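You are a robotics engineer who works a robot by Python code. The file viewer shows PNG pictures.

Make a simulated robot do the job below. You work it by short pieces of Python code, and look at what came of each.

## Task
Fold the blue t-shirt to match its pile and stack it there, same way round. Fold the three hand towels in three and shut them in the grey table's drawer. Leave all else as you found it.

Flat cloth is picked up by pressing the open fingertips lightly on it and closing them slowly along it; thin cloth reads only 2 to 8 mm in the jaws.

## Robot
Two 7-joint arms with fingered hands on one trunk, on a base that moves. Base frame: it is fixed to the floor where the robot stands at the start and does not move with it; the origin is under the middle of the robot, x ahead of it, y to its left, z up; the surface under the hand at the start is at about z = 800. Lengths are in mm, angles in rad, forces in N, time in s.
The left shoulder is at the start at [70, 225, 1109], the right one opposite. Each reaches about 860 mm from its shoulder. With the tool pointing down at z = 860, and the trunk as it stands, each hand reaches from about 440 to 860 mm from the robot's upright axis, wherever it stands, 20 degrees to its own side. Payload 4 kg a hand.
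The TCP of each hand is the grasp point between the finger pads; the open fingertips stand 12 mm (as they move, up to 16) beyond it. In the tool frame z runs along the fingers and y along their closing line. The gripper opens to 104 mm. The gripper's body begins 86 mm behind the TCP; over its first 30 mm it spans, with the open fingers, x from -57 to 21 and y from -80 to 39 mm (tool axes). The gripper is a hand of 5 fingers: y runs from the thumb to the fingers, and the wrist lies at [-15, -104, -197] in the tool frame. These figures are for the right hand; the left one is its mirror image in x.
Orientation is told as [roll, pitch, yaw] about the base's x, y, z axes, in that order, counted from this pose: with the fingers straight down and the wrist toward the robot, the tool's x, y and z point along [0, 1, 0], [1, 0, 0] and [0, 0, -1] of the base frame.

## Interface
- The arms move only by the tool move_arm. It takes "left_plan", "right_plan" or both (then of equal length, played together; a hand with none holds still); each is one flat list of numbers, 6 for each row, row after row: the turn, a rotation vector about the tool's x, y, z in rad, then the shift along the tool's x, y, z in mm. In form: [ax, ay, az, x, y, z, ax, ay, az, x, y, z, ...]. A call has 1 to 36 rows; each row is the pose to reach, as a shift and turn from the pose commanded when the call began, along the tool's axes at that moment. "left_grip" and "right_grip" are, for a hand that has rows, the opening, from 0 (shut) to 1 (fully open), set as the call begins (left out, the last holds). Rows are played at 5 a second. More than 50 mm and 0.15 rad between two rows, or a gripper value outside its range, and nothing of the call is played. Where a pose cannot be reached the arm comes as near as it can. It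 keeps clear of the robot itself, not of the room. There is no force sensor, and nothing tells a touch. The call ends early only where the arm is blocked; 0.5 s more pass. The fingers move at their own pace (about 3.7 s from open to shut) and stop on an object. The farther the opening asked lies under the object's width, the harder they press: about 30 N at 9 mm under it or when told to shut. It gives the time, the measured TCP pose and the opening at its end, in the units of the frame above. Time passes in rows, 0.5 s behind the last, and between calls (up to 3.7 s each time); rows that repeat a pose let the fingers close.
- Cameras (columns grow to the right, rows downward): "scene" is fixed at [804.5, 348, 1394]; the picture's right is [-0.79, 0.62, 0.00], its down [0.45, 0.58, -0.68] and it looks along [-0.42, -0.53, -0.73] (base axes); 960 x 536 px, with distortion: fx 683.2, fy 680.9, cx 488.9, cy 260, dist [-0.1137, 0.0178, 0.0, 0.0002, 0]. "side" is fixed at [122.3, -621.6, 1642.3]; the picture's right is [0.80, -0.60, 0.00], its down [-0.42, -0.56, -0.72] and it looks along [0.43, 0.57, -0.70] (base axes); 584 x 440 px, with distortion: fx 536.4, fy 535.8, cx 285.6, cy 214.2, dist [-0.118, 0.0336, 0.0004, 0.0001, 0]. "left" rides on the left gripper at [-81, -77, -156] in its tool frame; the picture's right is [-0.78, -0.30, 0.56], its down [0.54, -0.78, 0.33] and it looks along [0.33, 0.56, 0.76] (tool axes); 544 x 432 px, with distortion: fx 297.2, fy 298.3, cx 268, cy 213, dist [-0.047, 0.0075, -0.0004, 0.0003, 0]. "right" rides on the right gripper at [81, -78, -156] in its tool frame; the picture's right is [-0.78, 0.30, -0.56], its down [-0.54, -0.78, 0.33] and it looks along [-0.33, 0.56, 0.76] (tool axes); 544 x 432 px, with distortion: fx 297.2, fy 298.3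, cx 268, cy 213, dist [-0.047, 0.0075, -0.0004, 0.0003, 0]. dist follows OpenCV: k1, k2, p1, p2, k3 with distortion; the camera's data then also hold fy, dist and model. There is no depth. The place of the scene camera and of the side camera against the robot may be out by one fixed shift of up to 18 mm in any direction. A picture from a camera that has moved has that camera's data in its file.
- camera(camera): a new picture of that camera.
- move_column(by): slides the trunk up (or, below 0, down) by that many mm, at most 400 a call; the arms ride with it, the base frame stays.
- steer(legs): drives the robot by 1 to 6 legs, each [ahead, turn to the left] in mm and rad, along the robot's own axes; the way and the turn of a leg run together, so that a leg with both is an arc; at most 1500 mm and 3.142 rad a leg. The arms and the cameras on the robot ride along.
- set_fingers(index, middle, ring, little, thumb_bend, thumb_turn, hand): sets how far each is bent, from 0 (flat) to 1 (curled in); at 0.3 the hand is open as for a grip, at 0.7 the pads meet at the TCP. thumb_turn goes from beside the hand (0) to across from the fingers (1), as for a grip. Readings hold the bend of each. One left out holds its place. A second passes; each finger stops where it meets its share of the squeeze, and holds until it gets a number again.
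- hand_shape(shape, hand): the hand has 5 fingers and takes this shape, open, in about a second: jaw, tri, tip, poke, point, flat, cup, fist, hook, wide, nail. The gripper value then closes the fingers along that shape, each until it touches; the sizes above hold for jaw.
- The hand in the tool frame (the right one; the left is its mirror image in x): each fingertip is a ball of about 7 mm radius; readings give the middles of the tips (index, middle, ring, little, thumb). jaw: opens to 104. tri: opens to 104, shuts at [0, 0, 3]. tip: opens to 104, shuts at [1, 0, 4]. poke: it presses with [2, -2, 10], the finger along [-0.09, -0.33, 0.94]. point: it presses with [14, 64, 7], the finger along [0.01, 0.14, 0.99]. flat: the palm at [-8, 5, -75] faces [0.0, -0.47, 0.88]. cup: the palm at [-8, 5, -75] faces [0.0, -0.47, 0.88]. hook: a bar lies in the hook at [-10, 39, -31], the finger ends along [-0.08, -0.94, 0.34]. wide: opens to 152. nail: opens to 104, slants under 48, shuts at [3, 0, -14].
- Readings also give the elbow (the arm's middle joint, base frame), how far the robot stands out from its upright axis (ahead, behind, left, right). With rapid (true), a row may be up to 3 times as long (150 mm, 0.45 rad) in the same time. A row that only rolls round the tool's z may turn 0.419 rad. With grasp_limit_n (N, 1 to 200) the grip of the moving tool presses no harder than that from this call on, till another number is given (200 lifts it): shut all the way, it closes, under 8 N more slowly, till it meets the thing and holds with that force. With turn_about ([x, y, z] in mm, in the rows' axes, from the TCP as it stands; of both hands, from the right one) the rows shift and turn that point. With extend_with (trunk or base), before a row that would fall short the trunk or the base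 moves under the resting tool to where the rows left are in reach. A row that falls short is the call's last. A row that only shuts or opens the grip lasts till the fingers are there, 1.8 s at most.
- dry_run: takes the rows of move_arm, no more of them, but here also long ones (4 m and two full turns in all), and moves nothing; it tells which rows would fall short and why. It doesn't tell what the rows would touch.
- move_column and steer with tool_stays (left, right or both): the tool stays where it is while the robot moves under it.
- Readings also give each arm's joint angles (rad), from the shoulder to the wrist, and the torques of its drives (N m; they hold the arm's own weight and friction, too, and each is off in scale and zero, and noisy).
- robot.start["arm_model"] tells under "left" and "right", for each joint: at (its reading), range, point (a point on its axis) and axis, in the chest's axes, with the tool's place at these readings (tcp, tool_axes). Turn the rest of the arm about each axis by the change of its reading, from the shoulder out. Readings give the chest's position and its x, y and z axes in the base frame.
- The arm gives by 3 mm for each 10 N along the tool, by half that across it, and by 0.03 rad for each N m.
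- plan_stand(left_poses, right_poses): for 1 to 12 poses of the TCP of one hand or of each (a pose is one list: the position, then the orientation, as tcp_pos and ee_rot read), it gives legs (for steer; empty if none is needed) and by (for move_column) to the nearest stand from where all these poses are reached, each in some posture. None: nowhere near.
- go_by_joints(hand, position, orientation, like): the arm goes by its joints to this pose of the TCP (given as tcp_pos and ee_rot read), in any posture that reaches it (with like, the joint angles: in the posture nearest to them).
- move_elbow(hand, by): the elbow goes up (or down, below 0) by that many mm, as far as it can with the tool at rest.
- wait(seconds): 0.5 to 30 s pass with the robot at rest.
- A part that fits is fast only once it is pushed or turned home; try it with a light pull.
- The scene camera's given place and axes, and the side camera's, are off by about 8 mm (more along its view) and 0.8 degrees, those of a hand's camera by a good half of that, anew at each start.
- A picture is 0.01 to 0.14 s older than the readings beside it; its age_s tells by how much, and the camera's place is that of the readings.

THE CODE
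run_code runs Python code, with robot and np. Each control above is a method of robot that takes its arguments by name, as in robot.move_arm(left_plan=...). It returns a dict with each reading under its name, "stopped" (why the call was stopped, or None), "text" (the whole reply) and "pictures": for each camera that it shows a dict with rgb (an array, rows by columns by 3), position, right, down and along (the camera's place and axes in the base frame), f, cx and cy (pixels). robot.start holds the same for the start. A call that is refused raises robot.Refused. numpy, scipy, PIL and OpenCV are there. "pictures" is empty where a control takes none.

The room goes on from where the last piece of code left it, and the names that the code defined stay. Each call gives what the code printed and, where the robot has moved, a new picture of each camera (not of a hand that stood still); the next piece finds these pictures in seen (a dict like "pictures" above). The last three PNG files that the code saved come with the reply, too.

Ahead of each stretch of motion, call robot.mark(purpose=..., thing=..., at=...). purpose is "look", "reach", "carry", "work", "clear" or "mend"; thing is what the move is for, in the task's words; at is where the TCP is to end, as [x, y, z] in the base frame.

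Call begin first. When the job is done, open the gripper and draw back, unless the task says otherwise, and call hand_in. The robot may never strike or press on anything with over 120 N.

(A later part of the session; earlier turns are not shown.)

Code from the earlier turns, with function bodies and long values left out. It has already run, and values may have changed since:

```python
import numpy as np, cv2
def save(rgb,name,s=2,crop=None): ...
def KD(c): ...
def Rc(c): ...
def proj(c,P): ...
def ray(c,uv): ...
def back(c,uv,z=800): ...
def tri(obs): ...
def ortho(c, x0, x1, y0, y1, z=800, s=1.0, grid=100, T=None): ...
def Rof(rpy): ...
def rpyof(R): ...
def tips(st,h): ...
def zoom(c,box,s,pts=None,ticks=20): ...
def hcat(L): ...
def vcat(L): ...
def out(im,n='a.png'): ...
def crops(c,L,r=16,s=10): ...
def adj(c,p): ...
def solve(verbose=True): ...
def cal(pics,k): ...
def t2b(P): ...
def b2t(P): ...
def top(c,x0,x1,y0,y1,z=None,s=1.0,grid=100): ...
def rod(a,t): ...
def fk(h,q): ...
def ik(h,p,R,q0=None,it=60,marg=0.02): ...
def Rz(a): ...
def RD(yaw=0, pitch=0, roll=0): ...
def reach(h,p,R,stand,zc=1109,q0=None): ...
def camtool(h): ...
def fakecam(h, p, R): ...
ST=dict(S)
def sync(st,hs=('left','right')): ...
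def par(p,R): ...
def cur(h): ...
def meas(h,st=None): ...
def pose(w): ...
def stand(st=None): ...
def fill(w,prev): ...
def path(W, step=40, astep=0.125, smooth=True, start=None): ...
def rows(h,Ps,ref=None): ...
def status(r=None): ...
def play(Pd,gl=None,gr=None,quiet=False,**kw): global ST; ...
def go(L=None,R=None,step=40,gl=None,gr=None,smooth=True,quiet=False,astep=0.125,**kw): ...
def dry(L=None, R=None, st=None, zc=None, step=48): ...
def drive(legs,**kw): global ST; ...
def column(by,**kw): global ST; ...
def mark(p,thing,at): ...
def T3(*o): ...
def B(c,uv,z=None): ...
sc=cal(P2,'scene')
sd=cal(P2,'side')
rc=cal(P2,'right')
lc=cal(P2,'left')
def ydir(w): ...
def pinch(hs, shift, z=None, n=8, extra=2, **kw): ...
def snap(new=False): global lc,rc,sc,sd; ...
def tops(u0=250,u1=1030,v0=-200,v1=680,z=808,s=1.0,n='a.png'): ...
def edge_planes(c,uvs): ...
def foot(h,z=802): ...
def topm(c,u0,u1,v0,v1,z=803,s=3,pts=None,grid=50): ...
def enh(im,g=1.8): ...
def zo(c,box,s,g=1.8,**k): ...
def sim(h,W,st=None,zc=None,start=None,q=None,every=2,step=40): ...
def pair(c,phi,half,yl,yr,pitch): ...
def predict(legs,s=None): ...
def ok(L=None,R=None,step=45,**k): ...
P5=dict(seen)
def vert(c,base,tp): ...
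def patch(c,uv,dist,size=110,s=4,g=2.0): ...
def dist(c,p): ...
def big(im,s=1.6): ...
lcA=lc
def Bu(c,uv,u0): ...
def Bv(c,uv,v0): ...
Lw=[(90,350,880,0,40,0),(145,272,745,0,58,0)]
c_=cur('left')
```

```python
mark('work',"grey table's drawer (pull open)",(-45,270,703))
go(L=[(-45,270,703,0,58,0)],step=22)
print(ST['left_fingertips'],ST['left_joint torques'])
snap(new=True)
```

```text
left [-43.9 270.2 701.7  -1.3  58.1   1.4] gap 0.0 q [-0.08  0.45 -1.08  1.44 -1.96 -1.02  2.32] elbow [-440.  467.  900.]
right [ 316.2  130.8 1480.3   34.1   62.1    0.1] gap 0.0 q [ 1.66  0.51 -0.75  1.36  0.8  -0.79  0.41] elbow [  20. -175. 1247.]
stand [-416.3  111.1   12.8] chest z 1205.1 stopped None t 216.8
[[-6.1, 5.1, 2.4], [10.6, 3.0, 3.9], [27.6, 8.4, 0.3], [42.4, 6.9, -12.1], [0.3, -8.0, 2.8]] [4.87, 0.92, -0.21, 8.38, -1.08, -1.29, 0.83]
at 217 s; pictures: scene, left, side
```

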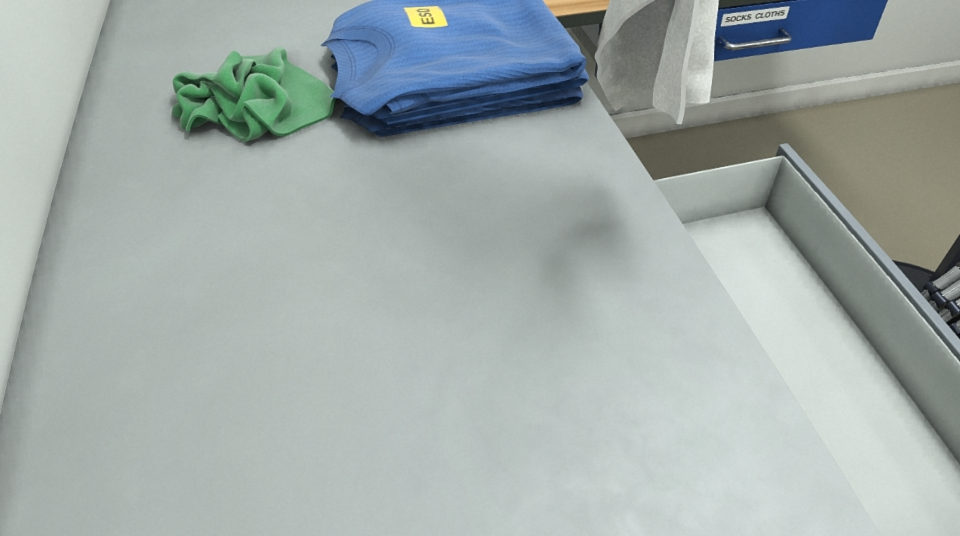

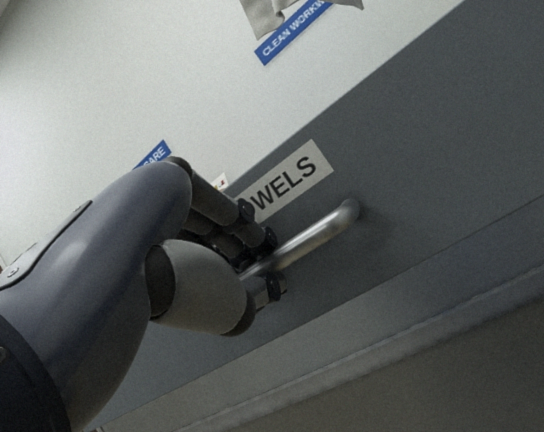

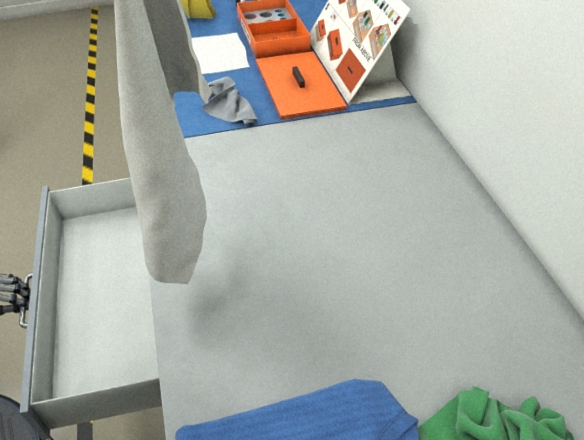

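```python
mark('work',"grey table's drawer (pull open)",(-135,270,703))
for u_ in (-85,-125):
    go(L=[(u_,270,703,0,58,0)],step=14)
    print(ST['left_fingertips'],ST['left_joint torques'])
    if meas('left')[0]>u_+3.5 or ST['left_finger_gap']>3: break
snap(new=True)
```

```text
left [-83.1 270.4 701.8  -1.2  58.1   1.4] gap 0.0 q [-0.15  0.49 -1.1   1.48 -1.98 -1.08  2.31] elbow [-462.  474.  908.]
right [ 316.9  130.5 1480.    34.    62.1    0.2] gap 0.0 q [ 1.66  0.51 -0.75  1.36  0.8  -0.79  0.41] elbow [  20. -175. 1247.]
stand [-416.3  111.1   12.8] chest z 1205.1 stopped None t 218.4
[[-6.1, 5.1, 2.4], [10.6, 3.0, 3.9], [27.6, 8.4, 0.3], [42.4, 6.9, -12.1], [0.3, -8.0, 2.8]] [1.99, 1.1, -0.9, 8.67, -1.2, -1.11, 0.79]
left [-123.8  270.3  701.8   -1.3   58.1    1.4] gap 0.0 q [-0.22  0.53 -1.13  1.51 -2.02 -1.15  2.32] elbow [-483.  481.  916.]
right [ 316.6  130.2 1480.2   34.    62.1    0.2] gap 0.0 q [ 1.66  0.51 -0.75  1.36  0.8  -0.79  0.41] elbow [  20. -175. 1247.]
stand [-416.3  111.1   12.8] chest z 1205.1 stopped None t 219.7
[[-6.1, 5.1, 2.4], [12.1, 2.7, 4.5], [27.6, 8.4, 0.3], [43.2, 7.8, -11.9], [0.3, -8.0, 2.8]] [1.2, 2.2, -0.85, 7.94, -1.11, -1.36, 0.83]
at 220 s; pictures: scene, left, side
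```

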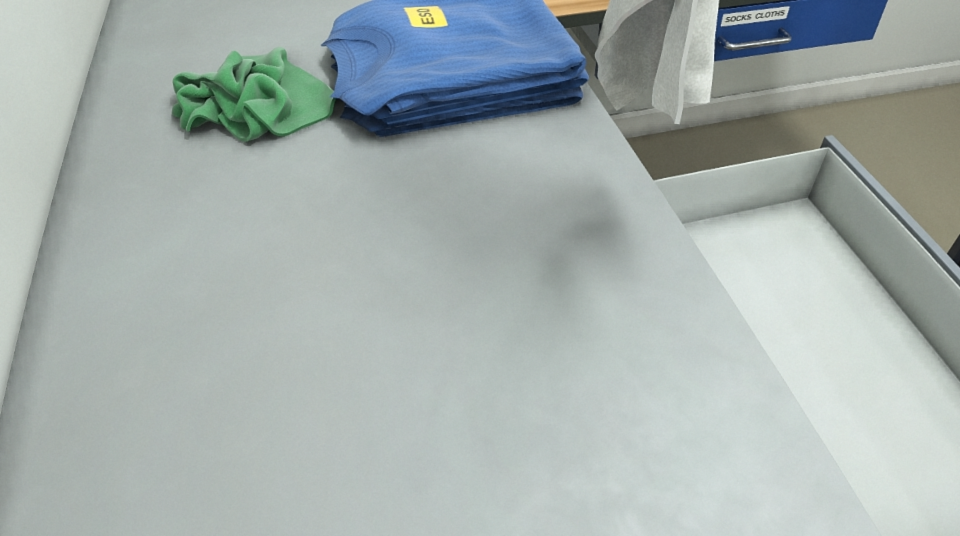

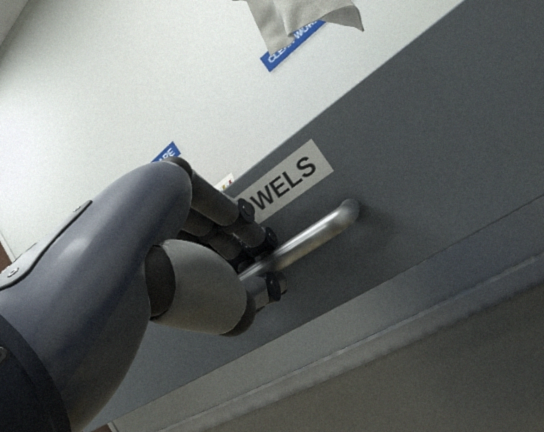

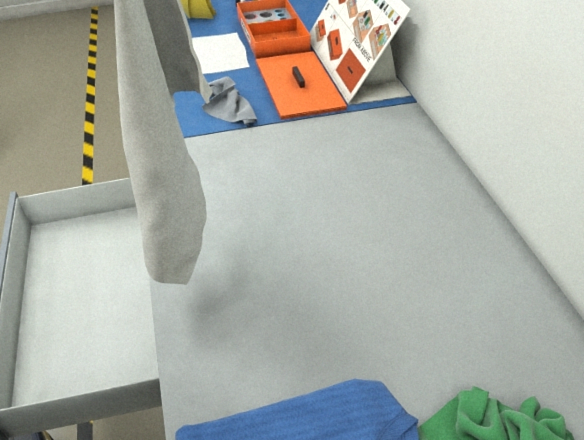

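```python
sdA=sd; scA=sc; lcA=lc
for v_ in (130,170,210): print(Bv(sd,(199,103),v_).round(), Bv(sd,(190,283),v_).round())
out(hcat([zo(sc,(570,0,760,140),4,g=1.0),zo(lc,(230,0,380,80),4,g=1.3)]),'a.png')
out(zo(sd,(100,0,240,140),5,g=1.2),'b.png')
print('drawer', Bu(sc,(829,149),-72).round(),Bu(sc,(809,197),-72).round(),Bu(sc,(830,137),-88).round(), Bu(sd,(31,223),-72).round(),Bu(sd,(18,197),-72).round())
```

```text
[ 383.  130. 1221.] [317. 130. 835.]
[ 385.  170. 1195.] [315. 170. 786.]
[ 387.  210. 1170.] [313. 210. 737.]
drawer [-72.  -2. 762.] [-72.  -2. 666.] [-88. -24. 765.] [-72. 562. 672.] [-72. 560. 766.]
at 220 s; pictures: a.png, b.png
```

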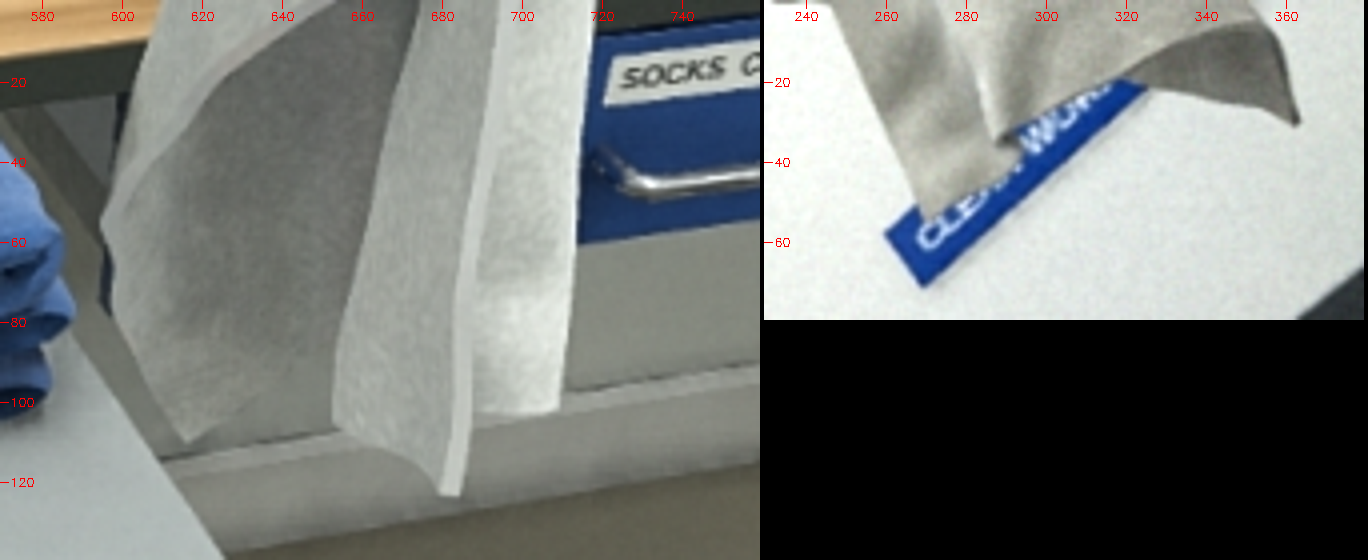

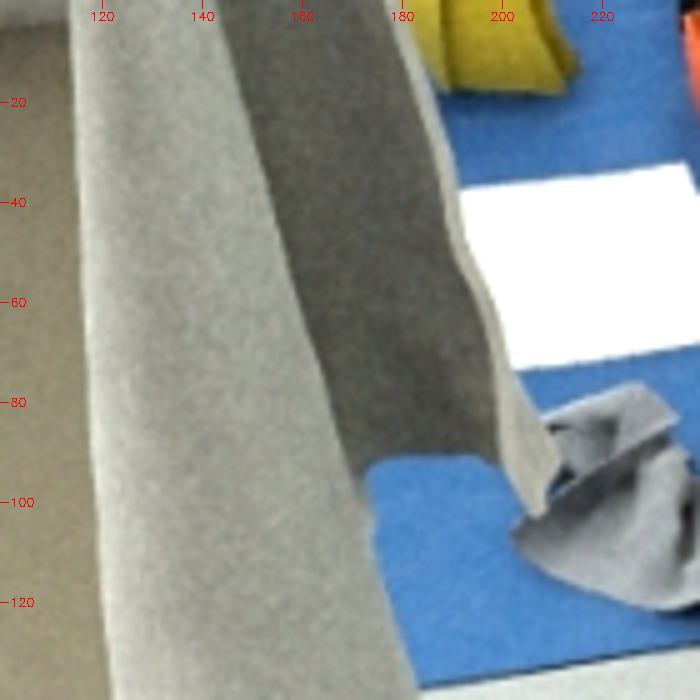

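```python
a=T3((sc,(682,123)),(lc,(270,54)))
b=T3((sc,(616,110)),(lc,(362,31)),(sd,(190,283)))
print(meas('right'))
```

```text
[ 333.4  210.1 1035.5] [0.6 0.6]
[318.1  49.8 937.3] [2.7 2.1 3.9]
[ 316.57987941  130.1799906  1480.2          34.02700592   62.10862499    0.17188734]
at 220 s; pictures: none, as the robot has not moved
```

```python
np.set_printoptions(suppress=True,precision=2,linewidth=160)
for a in ((0,0,60),(0,0,-60),(0,30,-60),(-30,0,-70)):
    R_=RD(*a); print(a,'x',R_[:,0],'y',R_[:,1],'z',R_[:,2])
out(hcat([zo(rc,(180,200,340,432),3.5,g=1.3), zo(cal(P5,'right'),(180,200,340,432),1,g=1.3)]),'a.png')
st=(-147,164,0)
print(predict([[200,0],[75,np.radians(-12.8)]]))
for yr in (34,60,80):
    print('R',yr); sim('right',[(400,170,1400,yr,50,0)],st=st,start=(560,190,1480,22,62,0),every=9)
for yl in (30,0,-30):
    print('L',yl); sim('left',[(400,400,1110,yl,0,-70),(400,250,1110,yl,0,-70)],st=st,start=(300,420,1050,0,30,0),every=9)
```

```text
(0, 0, 60) x [0.   0.5  0.87] y [1. 0. 0.] z [ 0.    0.87 -0.5 ]
(0, 0, -60) x [ 0.    0.5  -0.87] y [1. 0. 0.] z [ 0.   -0.87 -0.5 ]
(0, 30, -60) x [ 0.43  0.5  -0.75] y [0.87 0.   0.5 ] z [ 0.25 -0.87 -0.43]
(-30, 0, -70) x [ 0.17  0.3  -0.94] y [ 0.87 -0.5   0.  ] z [-0.47 -0.81 -0.34]
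[-146.9  163.9    0. ]
R 34
[ 528  186 1464   24   60    0] 0.0 [ 1.7   0.24 -0.85  1.44  0.52 -0.97  0.7 ] elb [ 242. -126. 1259.] wr [ 331.   80. 1474.]
[ 400  170 1400   34   50    0] 0.0 [ 1.61  0.44 -0.77  1.92  0.8  -1.23  0.75] elb [ 226. -190. 1233.] wr [ 227.   35. 1447.]
R 60
[ 533  187 1467   28   60    0] 0.0 [ 1.69  0.25 -0.83  1.39  0.61 -0.89  0.63] elb [ 242. -130. 1258.] wr [ 344.   68. 1475.]
[ 400  170 1400   60   50    0] 0.0 [ 1.55  0.52 -0.72  1.7   1.46 -0.91  0.15] elb [ 216. -213. 1215.] wr [ 304.  -27. 1447.]
R 80
[ 540  188 1470   29   60    0] 0.0 [ 1.7   0.25 -0.83  1.36  0.64 -0.85  0.59] elb [ 242. -127. 1259.] wr [ 353.   65. 1476.]
[ 400  170 1400   80   50    0] 0.0 [ 1.52  0.4  -0.61  1.4   1.93 -1.07 -0.38] elb [ 231. -179. 1206.] wr [ 377.  -48. 1447.]
L 30
[ 311  420 1056    3   27   -7] 21.9 [ 0.4   1.38 -0.4   2.49  0.58 -1.06  1.21] elb [ -32.  711. 1147.] wr [ 152.  465. 1189.]
[ 321  420 1063    6   24  -15] 6.3 [ 0.38  1.41 -0.37  2.49  0.62 -1.02  1.32] elb [ -38.  714. 1155.] wr [ 151.  470. 1194.]
[ 397  406 1108   29    1  -68] 0.0 [ 0.23  1.21 -0.19  2.22  0.79 -0.63  1.86] elb [ -31.  697. 1093.] wr [ 213.  519. 1166.]
[ 400  250 1110   30    0  -70] 0.0 [ 0.56  0.65 -0.54  2.31  0.32 -1.14  1.98] elb [ 81. 580. 986.] wr [ 214.  363. 1163.]
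L 0
[ 309  420 1055    0   27   -6] 20.7 [ 0.31  1.42 -0.34  2.49  0.58 -0.97  1.2 ] elb [ -43.  715. 1159.] wr [ 150.  472. 1186.]
[ 318  420 1061    0   25  -13] 2.5 [ 0.26  1.51 -0.3   2.49  0.61 -0.87  1.3 ] elb [ -52.  718. 1184.] wr [ 147.  480. 1190.]
[ 390  410 1104    0    3  -63] 0.0 [ 0.45  1.17 -0.29  1.86  1.93 -0.76  0.57] elb [  -2.  691. 1094.] wr [ 282.  593. 1174.]
[ 400  250 1110    0    0  -70] 0.0 [ 0.75  0.9  -0.66  2.    1.33 -0.65  1.23] elb [  81.  639. 1058.] wr [ 296.  441. 1163.]
L -30
[ 308  420 1055   -2   28   -5] 20.1 [ 0.22  1.46 -0.27  2.49  0.57 -0.91  1.19] elb [ -49.  716. 1168.] wr [ 148.  477. 1184.]
[ 381  414 1098  -24    6  -56] 0.1 [-0.74  2.55 -0.11  1.56  0.93  1.16  1.96] elb [ 121.  576. 1392.] wr [ 348.  618. 1184.]
[ 400  250 1110  -30    0  -70] 0.1 [-1.01  2.55  0.48  1.53  0.76  0.92  2.33] elb [ 168.  567. 1338.] wr [ 405.  467. 1163.]
at 220 s; pictures: a.png
```

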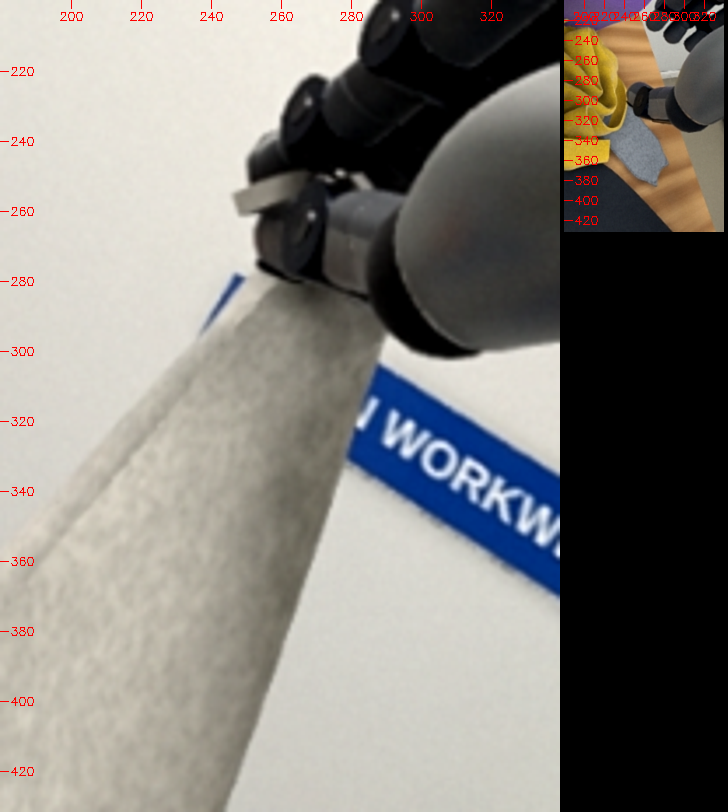

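```python
def rel(p,st_new):
    # pose wanted at future stand -> pose at present stand
    s0=stand(); d=np.radians(s0[2]-st_new[2]); c_,s_=np.cos(d),np.sin(d)
    x,y=p[0]-st_new[0],p[1]-st_new[1]
    return (s0[0]+c_*x-s_*y, s0[1]+s_*x+c_*y, p[2], p[3]+s0[2]-st_new[2])+tuple(p[4:])
st=(-147,164,0)
Rf=rel((440,150,1400,62,50,0),st); Lf=rel((430,400,1120,10,0,-65),st)
print(np.round(Rf),np.round(Lf))
mark('clear',"grey table's drawer handle",(-165,275,730))
c_=cur('left')
play({'left':np.array([c_]*2)},gl=0.42,quiet=True)
c0=cur('right')
Lw=[(-165,272,730,0,56,0),(-130,360,880,6,40,-15),Lf]
Rw=[tuple(c0),tuple(0.6*c0+0.4*np.array(Rf)),Rf]
print(ok(L=Lw,R=Rw), ST['left_finger_gap'])
```

```text
[ 159.  228. 1400.   75.   50.    0.] [  94.  469. 1120.   23.    0.  -65.]
dry: 14 rows; left hand would fall short: row 7, 8 (row 7: joint 4 at its end (1 is at the shoulder); short by 34.0 mm and 0.087 rad; another posture of the arm reaches the last pose; with extend_with the robot looks for a place from which the rows are in reach)
False 43.1
at 222 s; pictures: scene, left, side
```

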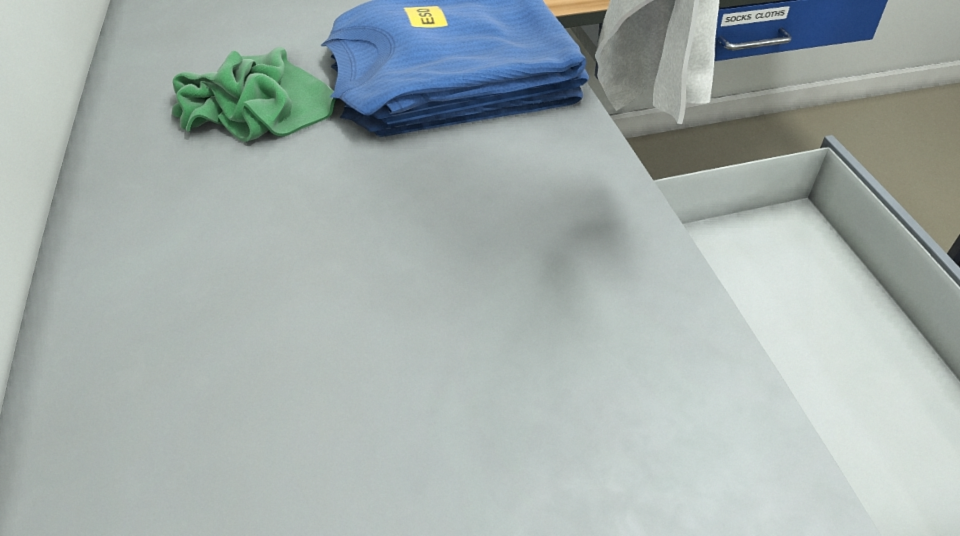

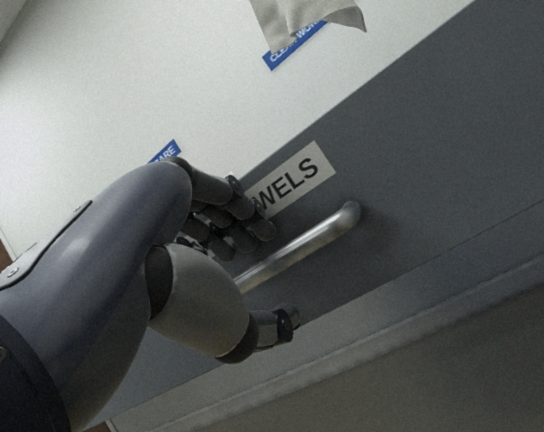

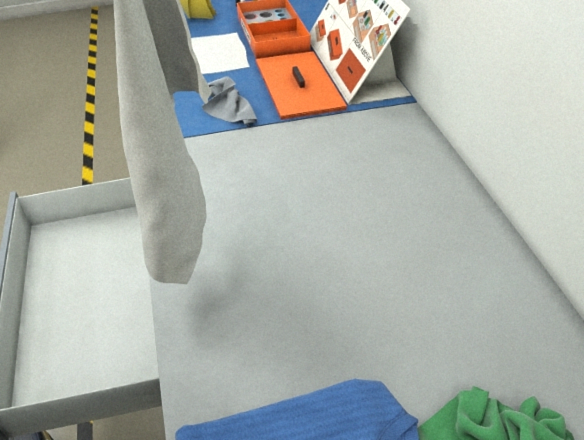

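```python
Lw=[(-160,272,732,0,56,0),(-135,285,825,2,52,0),(30,360,940,12,35,-20),Lf]
Rw=[tuple(c0),tuple(0.85*c0+0.15*np.array(Rf)),tuple(0.45*c0+0.55*np.array(Rf)),Rf]
if ok(L=Lw,R=Rw):
    go(L=Lw,R=Rw,step=40,gl=0.6)
    mark('carry','white hand towel, to the folding place',(440,150,1400))
    drive([[200,0],[75,np.radians(-12.8)]])
    robot.wait(seconds=1.0)
snap(new=True)
```

```text
left [  94.1  469.3 1120.8   22.9    0.1  -65.1] gap 60.6 q [ 0.8   1.25 -0.69  1.88  1.73 -0.56  0.95] elbow [-373.  668. 1135.]
right [ 158.3  228.  1400.    74.8   50.1   -0.1] gap 0.0 q [ 1.53  0.48 -0.66  1.53  1.59 -0.94 -0.08] elbow [  25. -165. 1208.]
stand [-416.3  111.1   12.8] chest z 1205.5 stopped None t 226.3
left [ 430.   401.9 1120.6   10.1    0.1  -65.1] gap 60.6 q [ 0.79  1.25 -0.69  1.88  1.73 -0.56  0.95] elbow [  19.  698. 1135.]
right [ 440.1  152.  1400.2   62.2   50.1   -0.2] gap 0.0 q [ 1.53  0.48 -0.66  1.53  1.59 -0.94 -0.08] elbow [ 224. -202. 1208.]
stand [-139.8  166.8   -0.2] chest z 1205.5 stopped None t 229.6
at 233 s; pictures: scene, right, left, side
```

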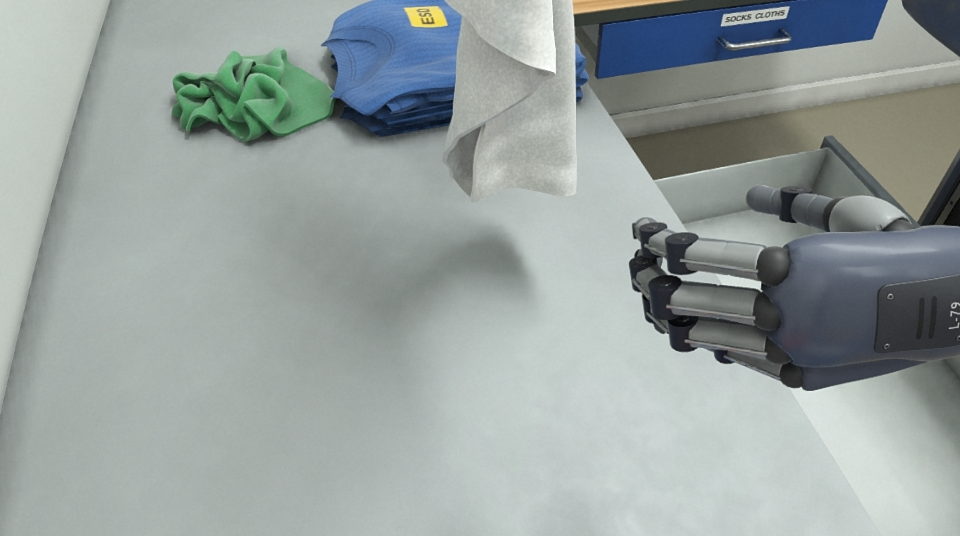

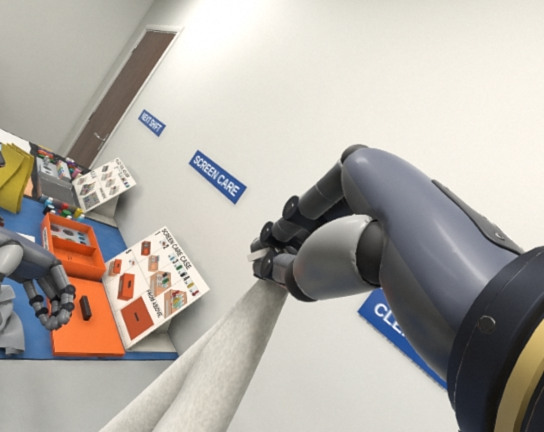

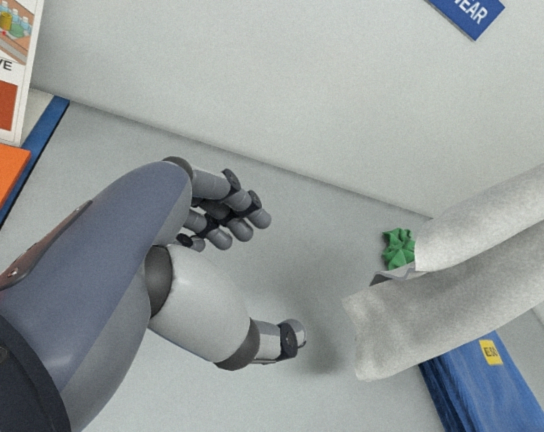

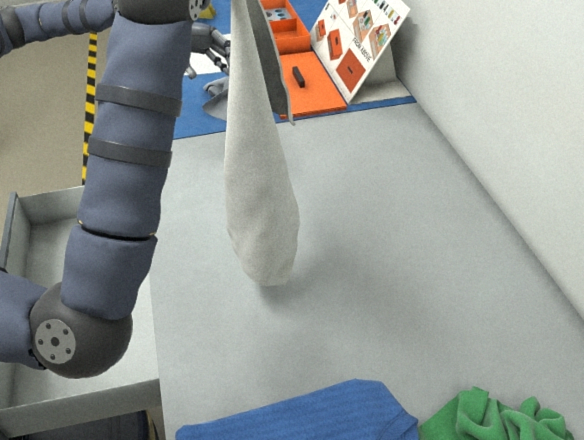

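```python
out(hcat([zo(sc,(430,0,590,210),4,g=1.5),zo(lc,(330,150,544,390),3.5,g=1.5)]),'a.png')
out(hcat([zo(sd,(200,0,320,150),5,g=1.5),zo(rc,(90,240,300,432),3.5,g=1.6)]),'b.png')
T3((sc,(555,73)),(lc,(416,270)))
T3((sc,(555,73)),(sd,(292,124)))
for v_ in (130,170,210): print(Bv(sd,(292,124),v_).round(), proj(lc,t2b(Bv(sd,(292,124),v_))).round(),proj(sc,t2b(Bv(sd,(292,124),v_))).round())
```

```text
[ 457.7  225.6 1114.3] [0.5 0.5]
[ 497.1  214.  1110.8] [41.2 41.2]
[ 518.  130. 1159.] [[473. 215.]] [[441. -32.]]
[ 528.  170. 1130.] [[428. 217.]] [[441.  29.]]
[ 538.  210. 1101.] [[384. 219.]] [[441.  94.]]
at 233 s; pictures: a.png, b.png
```

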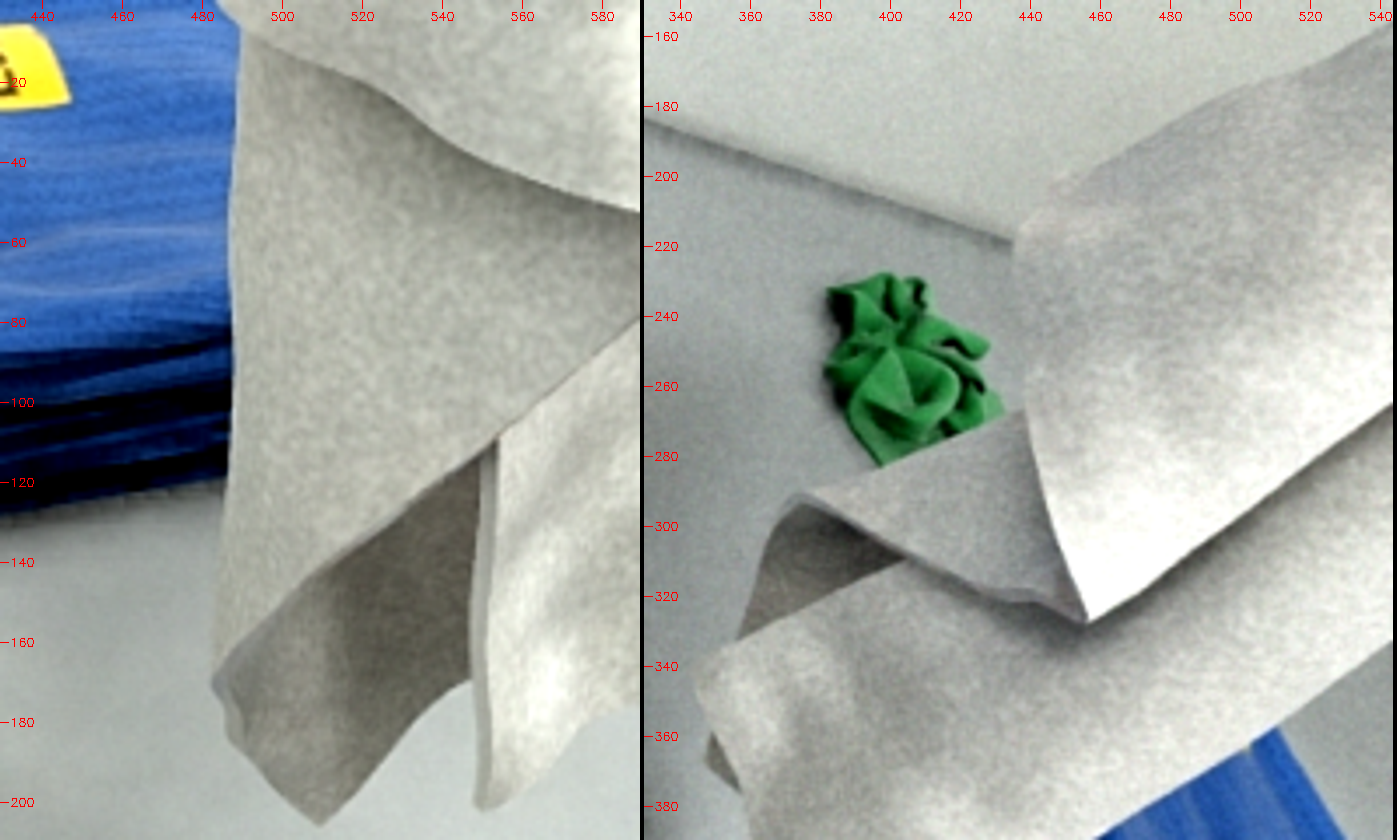

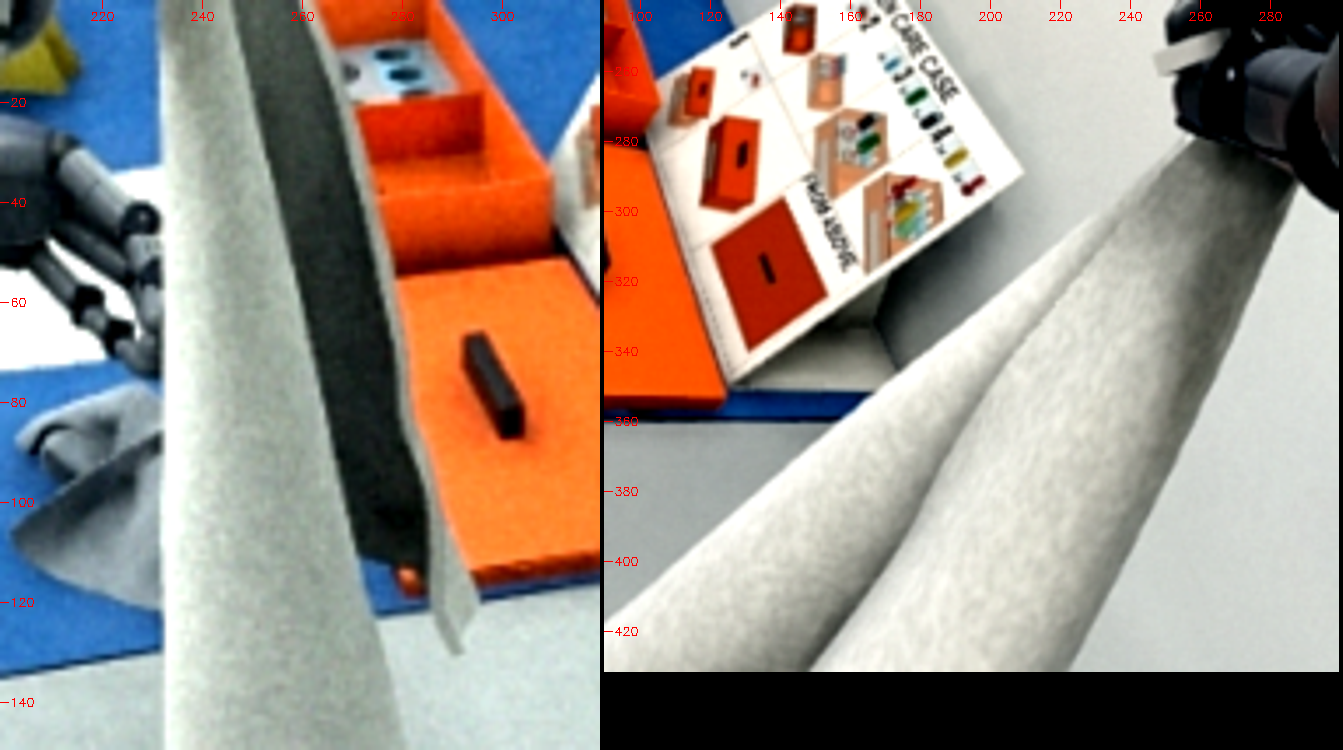

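```python
ims=[];ims2=[]
for i in range(5):
    snap(new=True)
    ims.append(sc['rgb'][0:230,400:640]); ims2.append(lc['rgb'][130:400,320:544])
out(vcat([hcat(ims),hcat(ims2)]),'a.png')
```

```text
at 244 s; pictures: a.png
```

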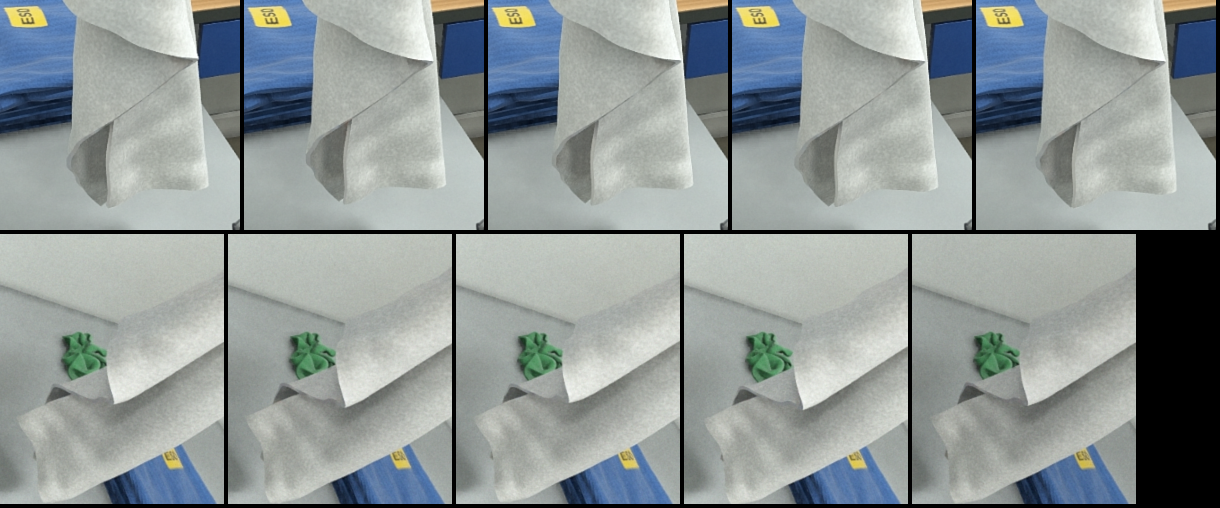

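```python
snap(new=True)
out(hcat([zo(sc,(450,0,630,220),4,g=1.3),zo(lc,(330,150,544,420),3.2,g=1.3)]),'a.png')
out(hcat([zo(sd,(190,0,330,320),3,g=1.3),zo(rc,(90,240,300,432),3.5,g=1.6)]),'b.png')
```

```text
at 244 s; pictures: a.png, b.png
```

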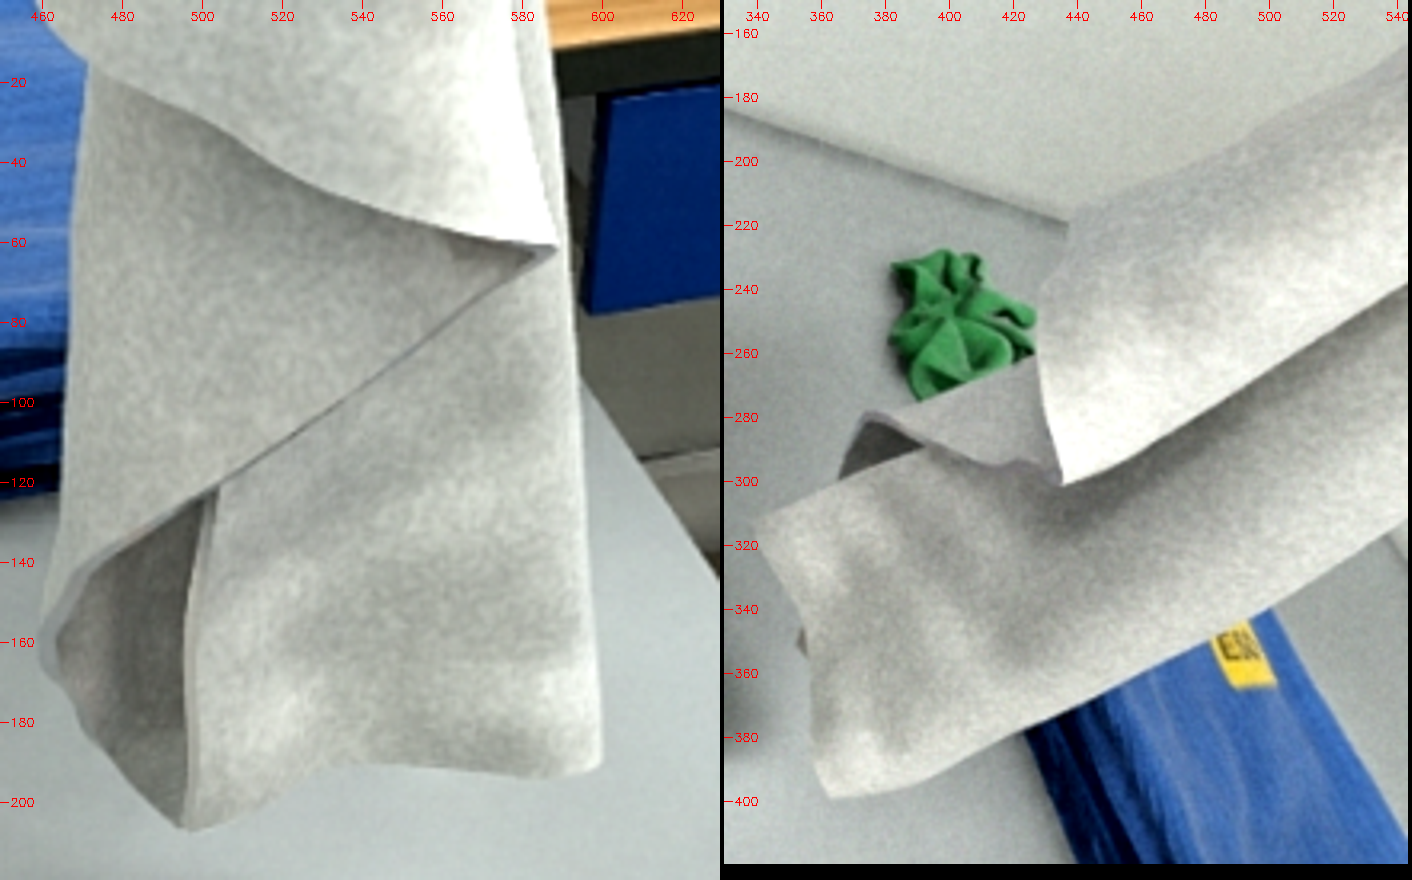

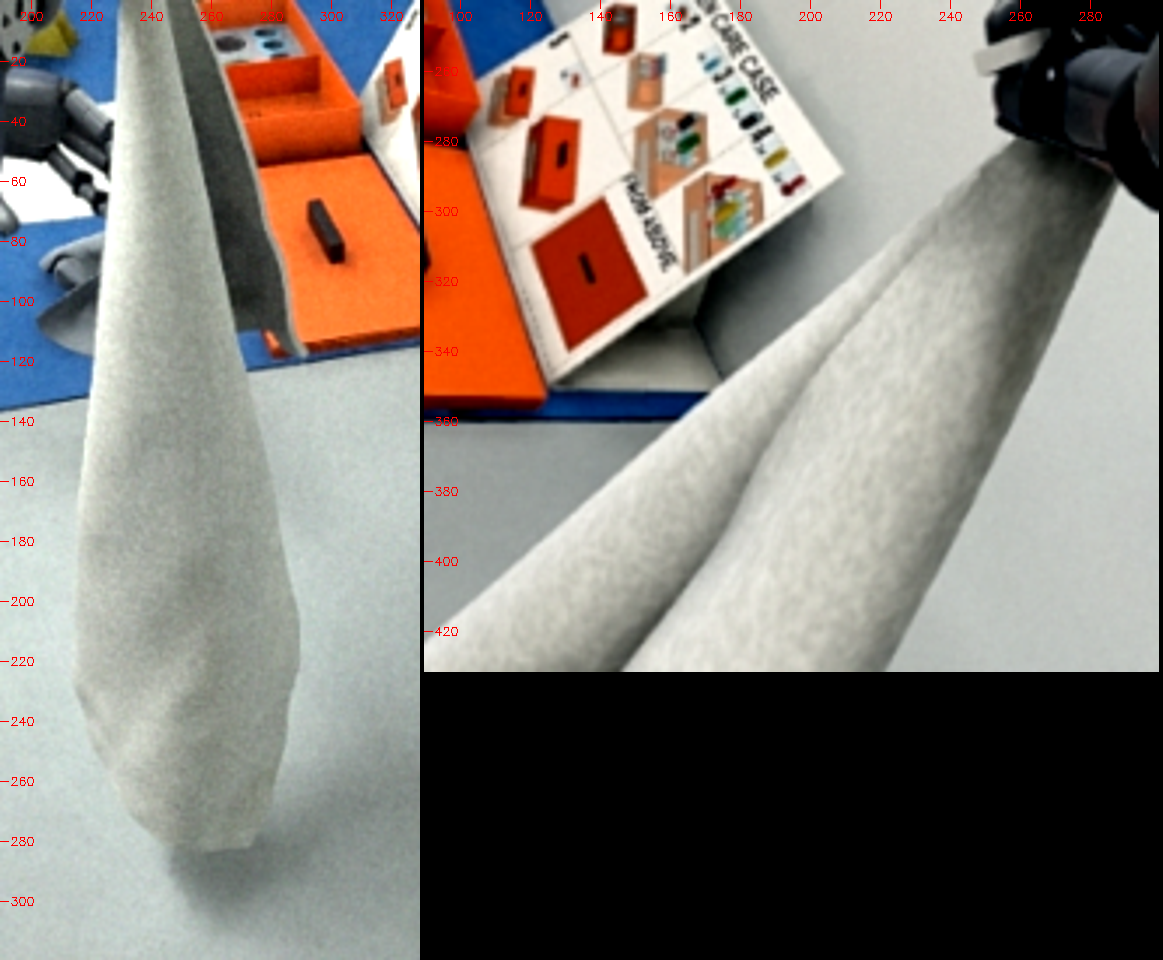

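```python
F1=T3((sc,(588,61)),(lc,(435,301)))
C2=T3((sd,(290,118)),(lc,(437,216)))
F2=T3((sc,(459,160)),(lc,(374,279)))
Ca=T3((sc,(497,207)),(lc,(340,312)))
Cd=T3((sd,(274,281)),(lc,(352,352)))
F3=T3((sc,(599,191)),(lc,(363,399)))
print(meas('right'))
```

```text
[ 427.6  213.8 1111.4] [0.3 0.3]
[ 523.4  170.4 1140.5] [2.1 2.1]
[ 516.9  152.5 1000.3] [8.3 8.3]
[489.  178.8 950.1] [1.6 1.6]
[465.8  79.4 853.5] [2.8 2.8]
[379.7 163.3 929. ] [0.8 0.8]
[ 440.11  152.01 1400.2    62.16   50.08   -0.23]
at 244 s; pictures: none, as the robot has not moved
```

```python
G0=meas('right')[:3]
def c2_at(G,yaw):
    d=np.radians(yaw-62); return np.array(G)+Rz(d)@(C2-G0)
for G,yr in (((340,130,1355),110),((320,130,1355),125),((360,150,1355),120)):
    Cn=c2_at(G,yr); yl=-115+(yr-62)
    print(G,yr,'C',Cn.round(),'yl',yl, 'R ok',ok(R=[tuple(G)+(yr,50,0)]), 'px',proj(sc,t2b(Cn)).round())
    for rl in (-45,-60):
        z_=RD(yl,0,rl)[:,2]
        Lw=[tuple(Cn-90*z_)+(yl,0,rl),tuple(Cn+10*z_)+(yl,0,rl)]
        print('  ',rl,np.round(Lw[0]),ok(L=Lw))
```

```text
(340, 130, 1355) 110 C [ 382.  204. 1095.] yl -67 R ok True px [[636.  65.]]
   -45 [ 441.  229. 1159.  -67.    0.  -45.] True
dry: 14 rows; left hand would fall short: row 11 (row 11: joint 6 at its end (1 is at the shoulder); short by 8.0 mm and 0.035 rad; another posture of the arm reaches the last pose; with extend_with the robot looks for a place from which the rows are in reach)
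   -60 [ 454.  235. 1140.  -67.    0.  -60.] False
(320, 130, 1355) 125 C [ 341.  213. 1095.] yl -52 R ok True px [[688.  64.]]
   -45 [ 392.  252. 1159.  -52.    0.  -45.] True
   -60 [ 403.  261. 1140.  -52.    0.  -60.] True
(360, 150, 1355) 120 C [ 389.  230. 1095.] yl -57 R ok True px [[643.  84.]]
   -45 [ 442.  265. 1159.  -57.    0.  -45.] True
   -60 [ 454.  273. 1140.  -57.    0.  -60.] True
at 244 s; pictures: scene, side
```

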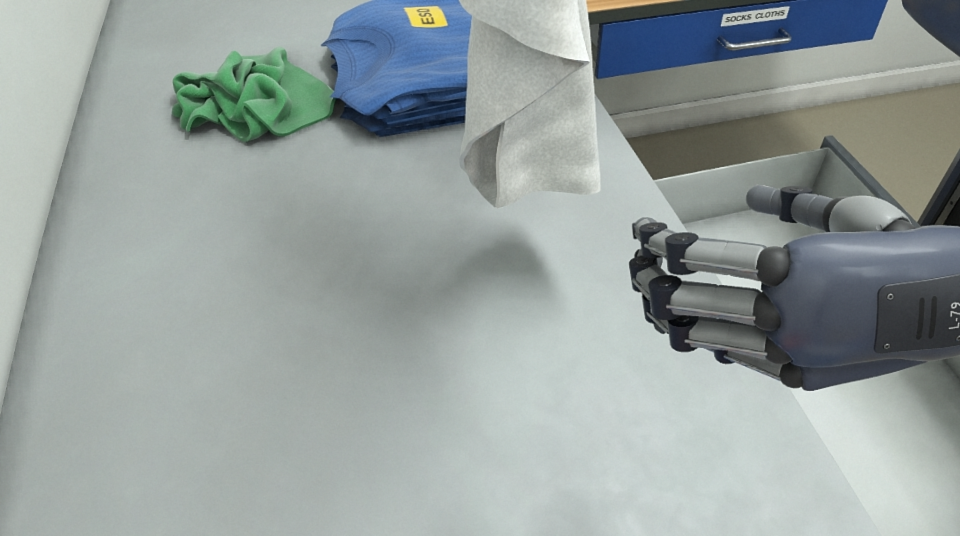

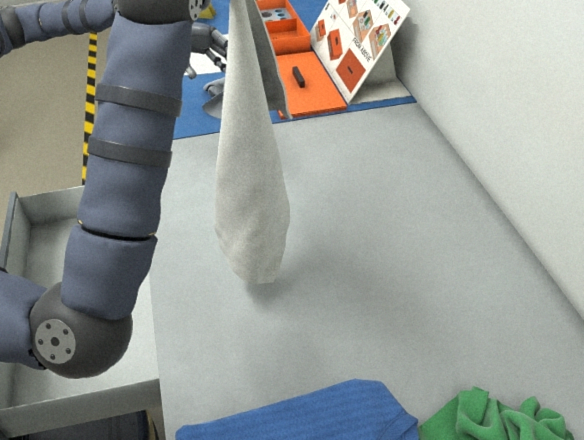

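```python
G=(350,140,1335); yr=122
Cn=c2_at(G,yr); yl=-55; rl=-55
z_=RD(yl,0,rl)[:,2]
Lpre=tuple(Cn-115*z_)+(yl,0,rl)
mark('reach','white hand towel, second corner',tuple(Cn))
Lw=[(470,360,1150,-35,0,-58),Lpre]
Rw=[(358,141,1375,116,50,0),G+(yr,50,0)]
if ok(L=Lw,R=Rw):
    go(L=Lw,R=Rw,step=25,astep=0.08,gl=0.5)
    robot.wait(seconds=1.5)
snap(new=True)
```

```text
left [ 453.3  274.6 1141.3  -55.1   -0.2  -55.1] gap 52.1 q [ 1.38  0.37 -0.77  0.72  2.   -1.75 -0.14] elbow [ 235.  494. 1161.]
right [ 351.1  138.6 1334.4  122.    50.3    0.1] gap 0.0 q [ 1.44  0.18 -0.45  0.99  2.33 -1.75 -0.83] elbow [ 250. -111. 1184.]
stand [-140.   166.9   -0.2] chest z 1206.4 stopped None t 248.5
at 252 s; pictures: scene, right, left, side
```

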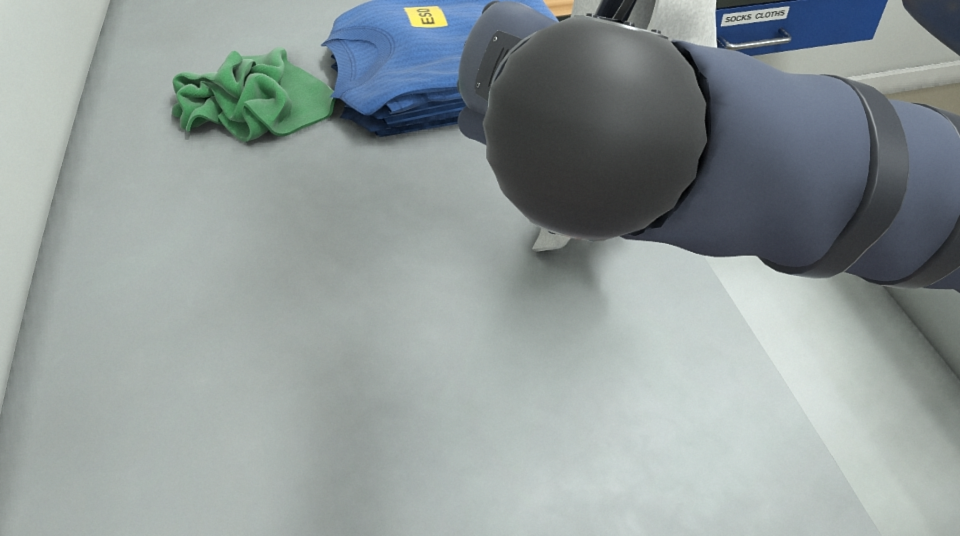

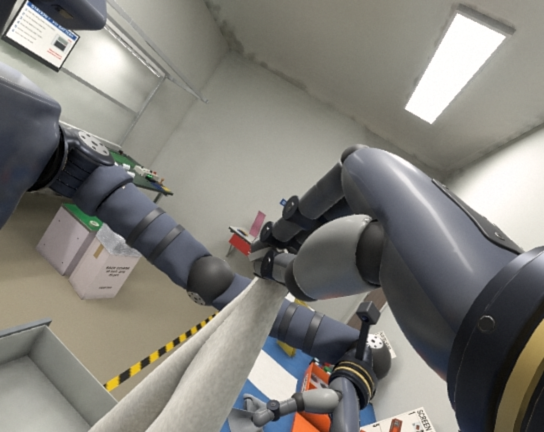

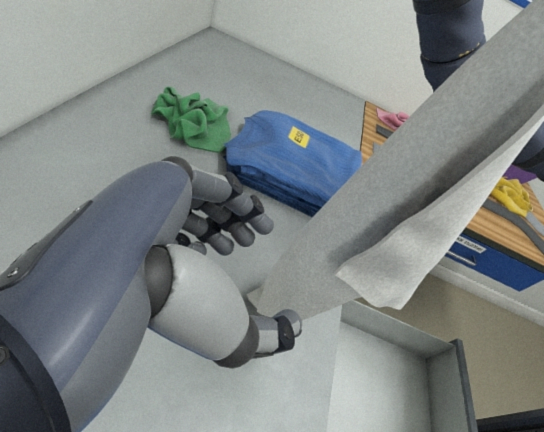

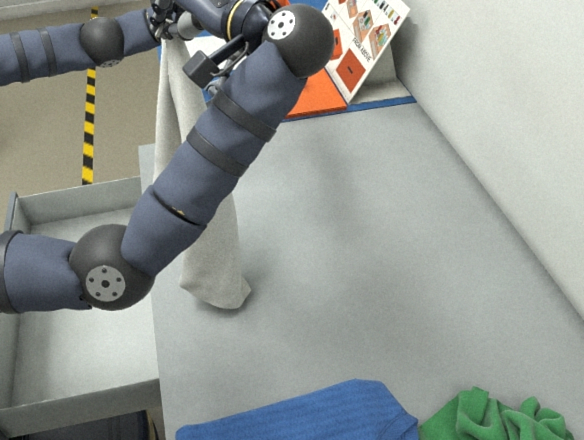

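```python
out(zo(lc,(220,150,480,360),4,g=1.4),'a.png')
def rayt(c,uv):
    p=b2t(np.array(c['position'])); d=b2t(np.array(c['position'])+ray(c,uv).reshape(3))-p
    return p,d/np.linalg.norm(d)
def Bs(c,uv,G,r):
    p,d=rayt(c,uv); w=p-G; b=w@d; q=b*b-(w@w-r*r)
    return [p+d*(-b+s*np.sqrt(max(q,0))) for s in (1,-1)]
G=meas('right')[:3]
print(np.linalg.norm(C2-G0),np.linalg.norm(F1-G0))
print(Bs(lc,(336,274),G,np.linalg.norm(C2-G0)), Bs(lc,(398,308),G,np.linalg.norm(F1-G0)))
print(Cn, b2t(np.array(lc['position'])))
```

```text
273.4039976244649 295.55906666645654
[array([ 374.31,  195.6 , 1068.01]), array([ 472.88,  380.41, 1296.47])] [array([ 289.54,  188.65, 1049.68]), array([ 490.02,  399.09, 1320.42])]
[ 375.7   221.39 1075.26] [ 473.72  381.99 1298.42]
at 252 s; pictures: a.png
```

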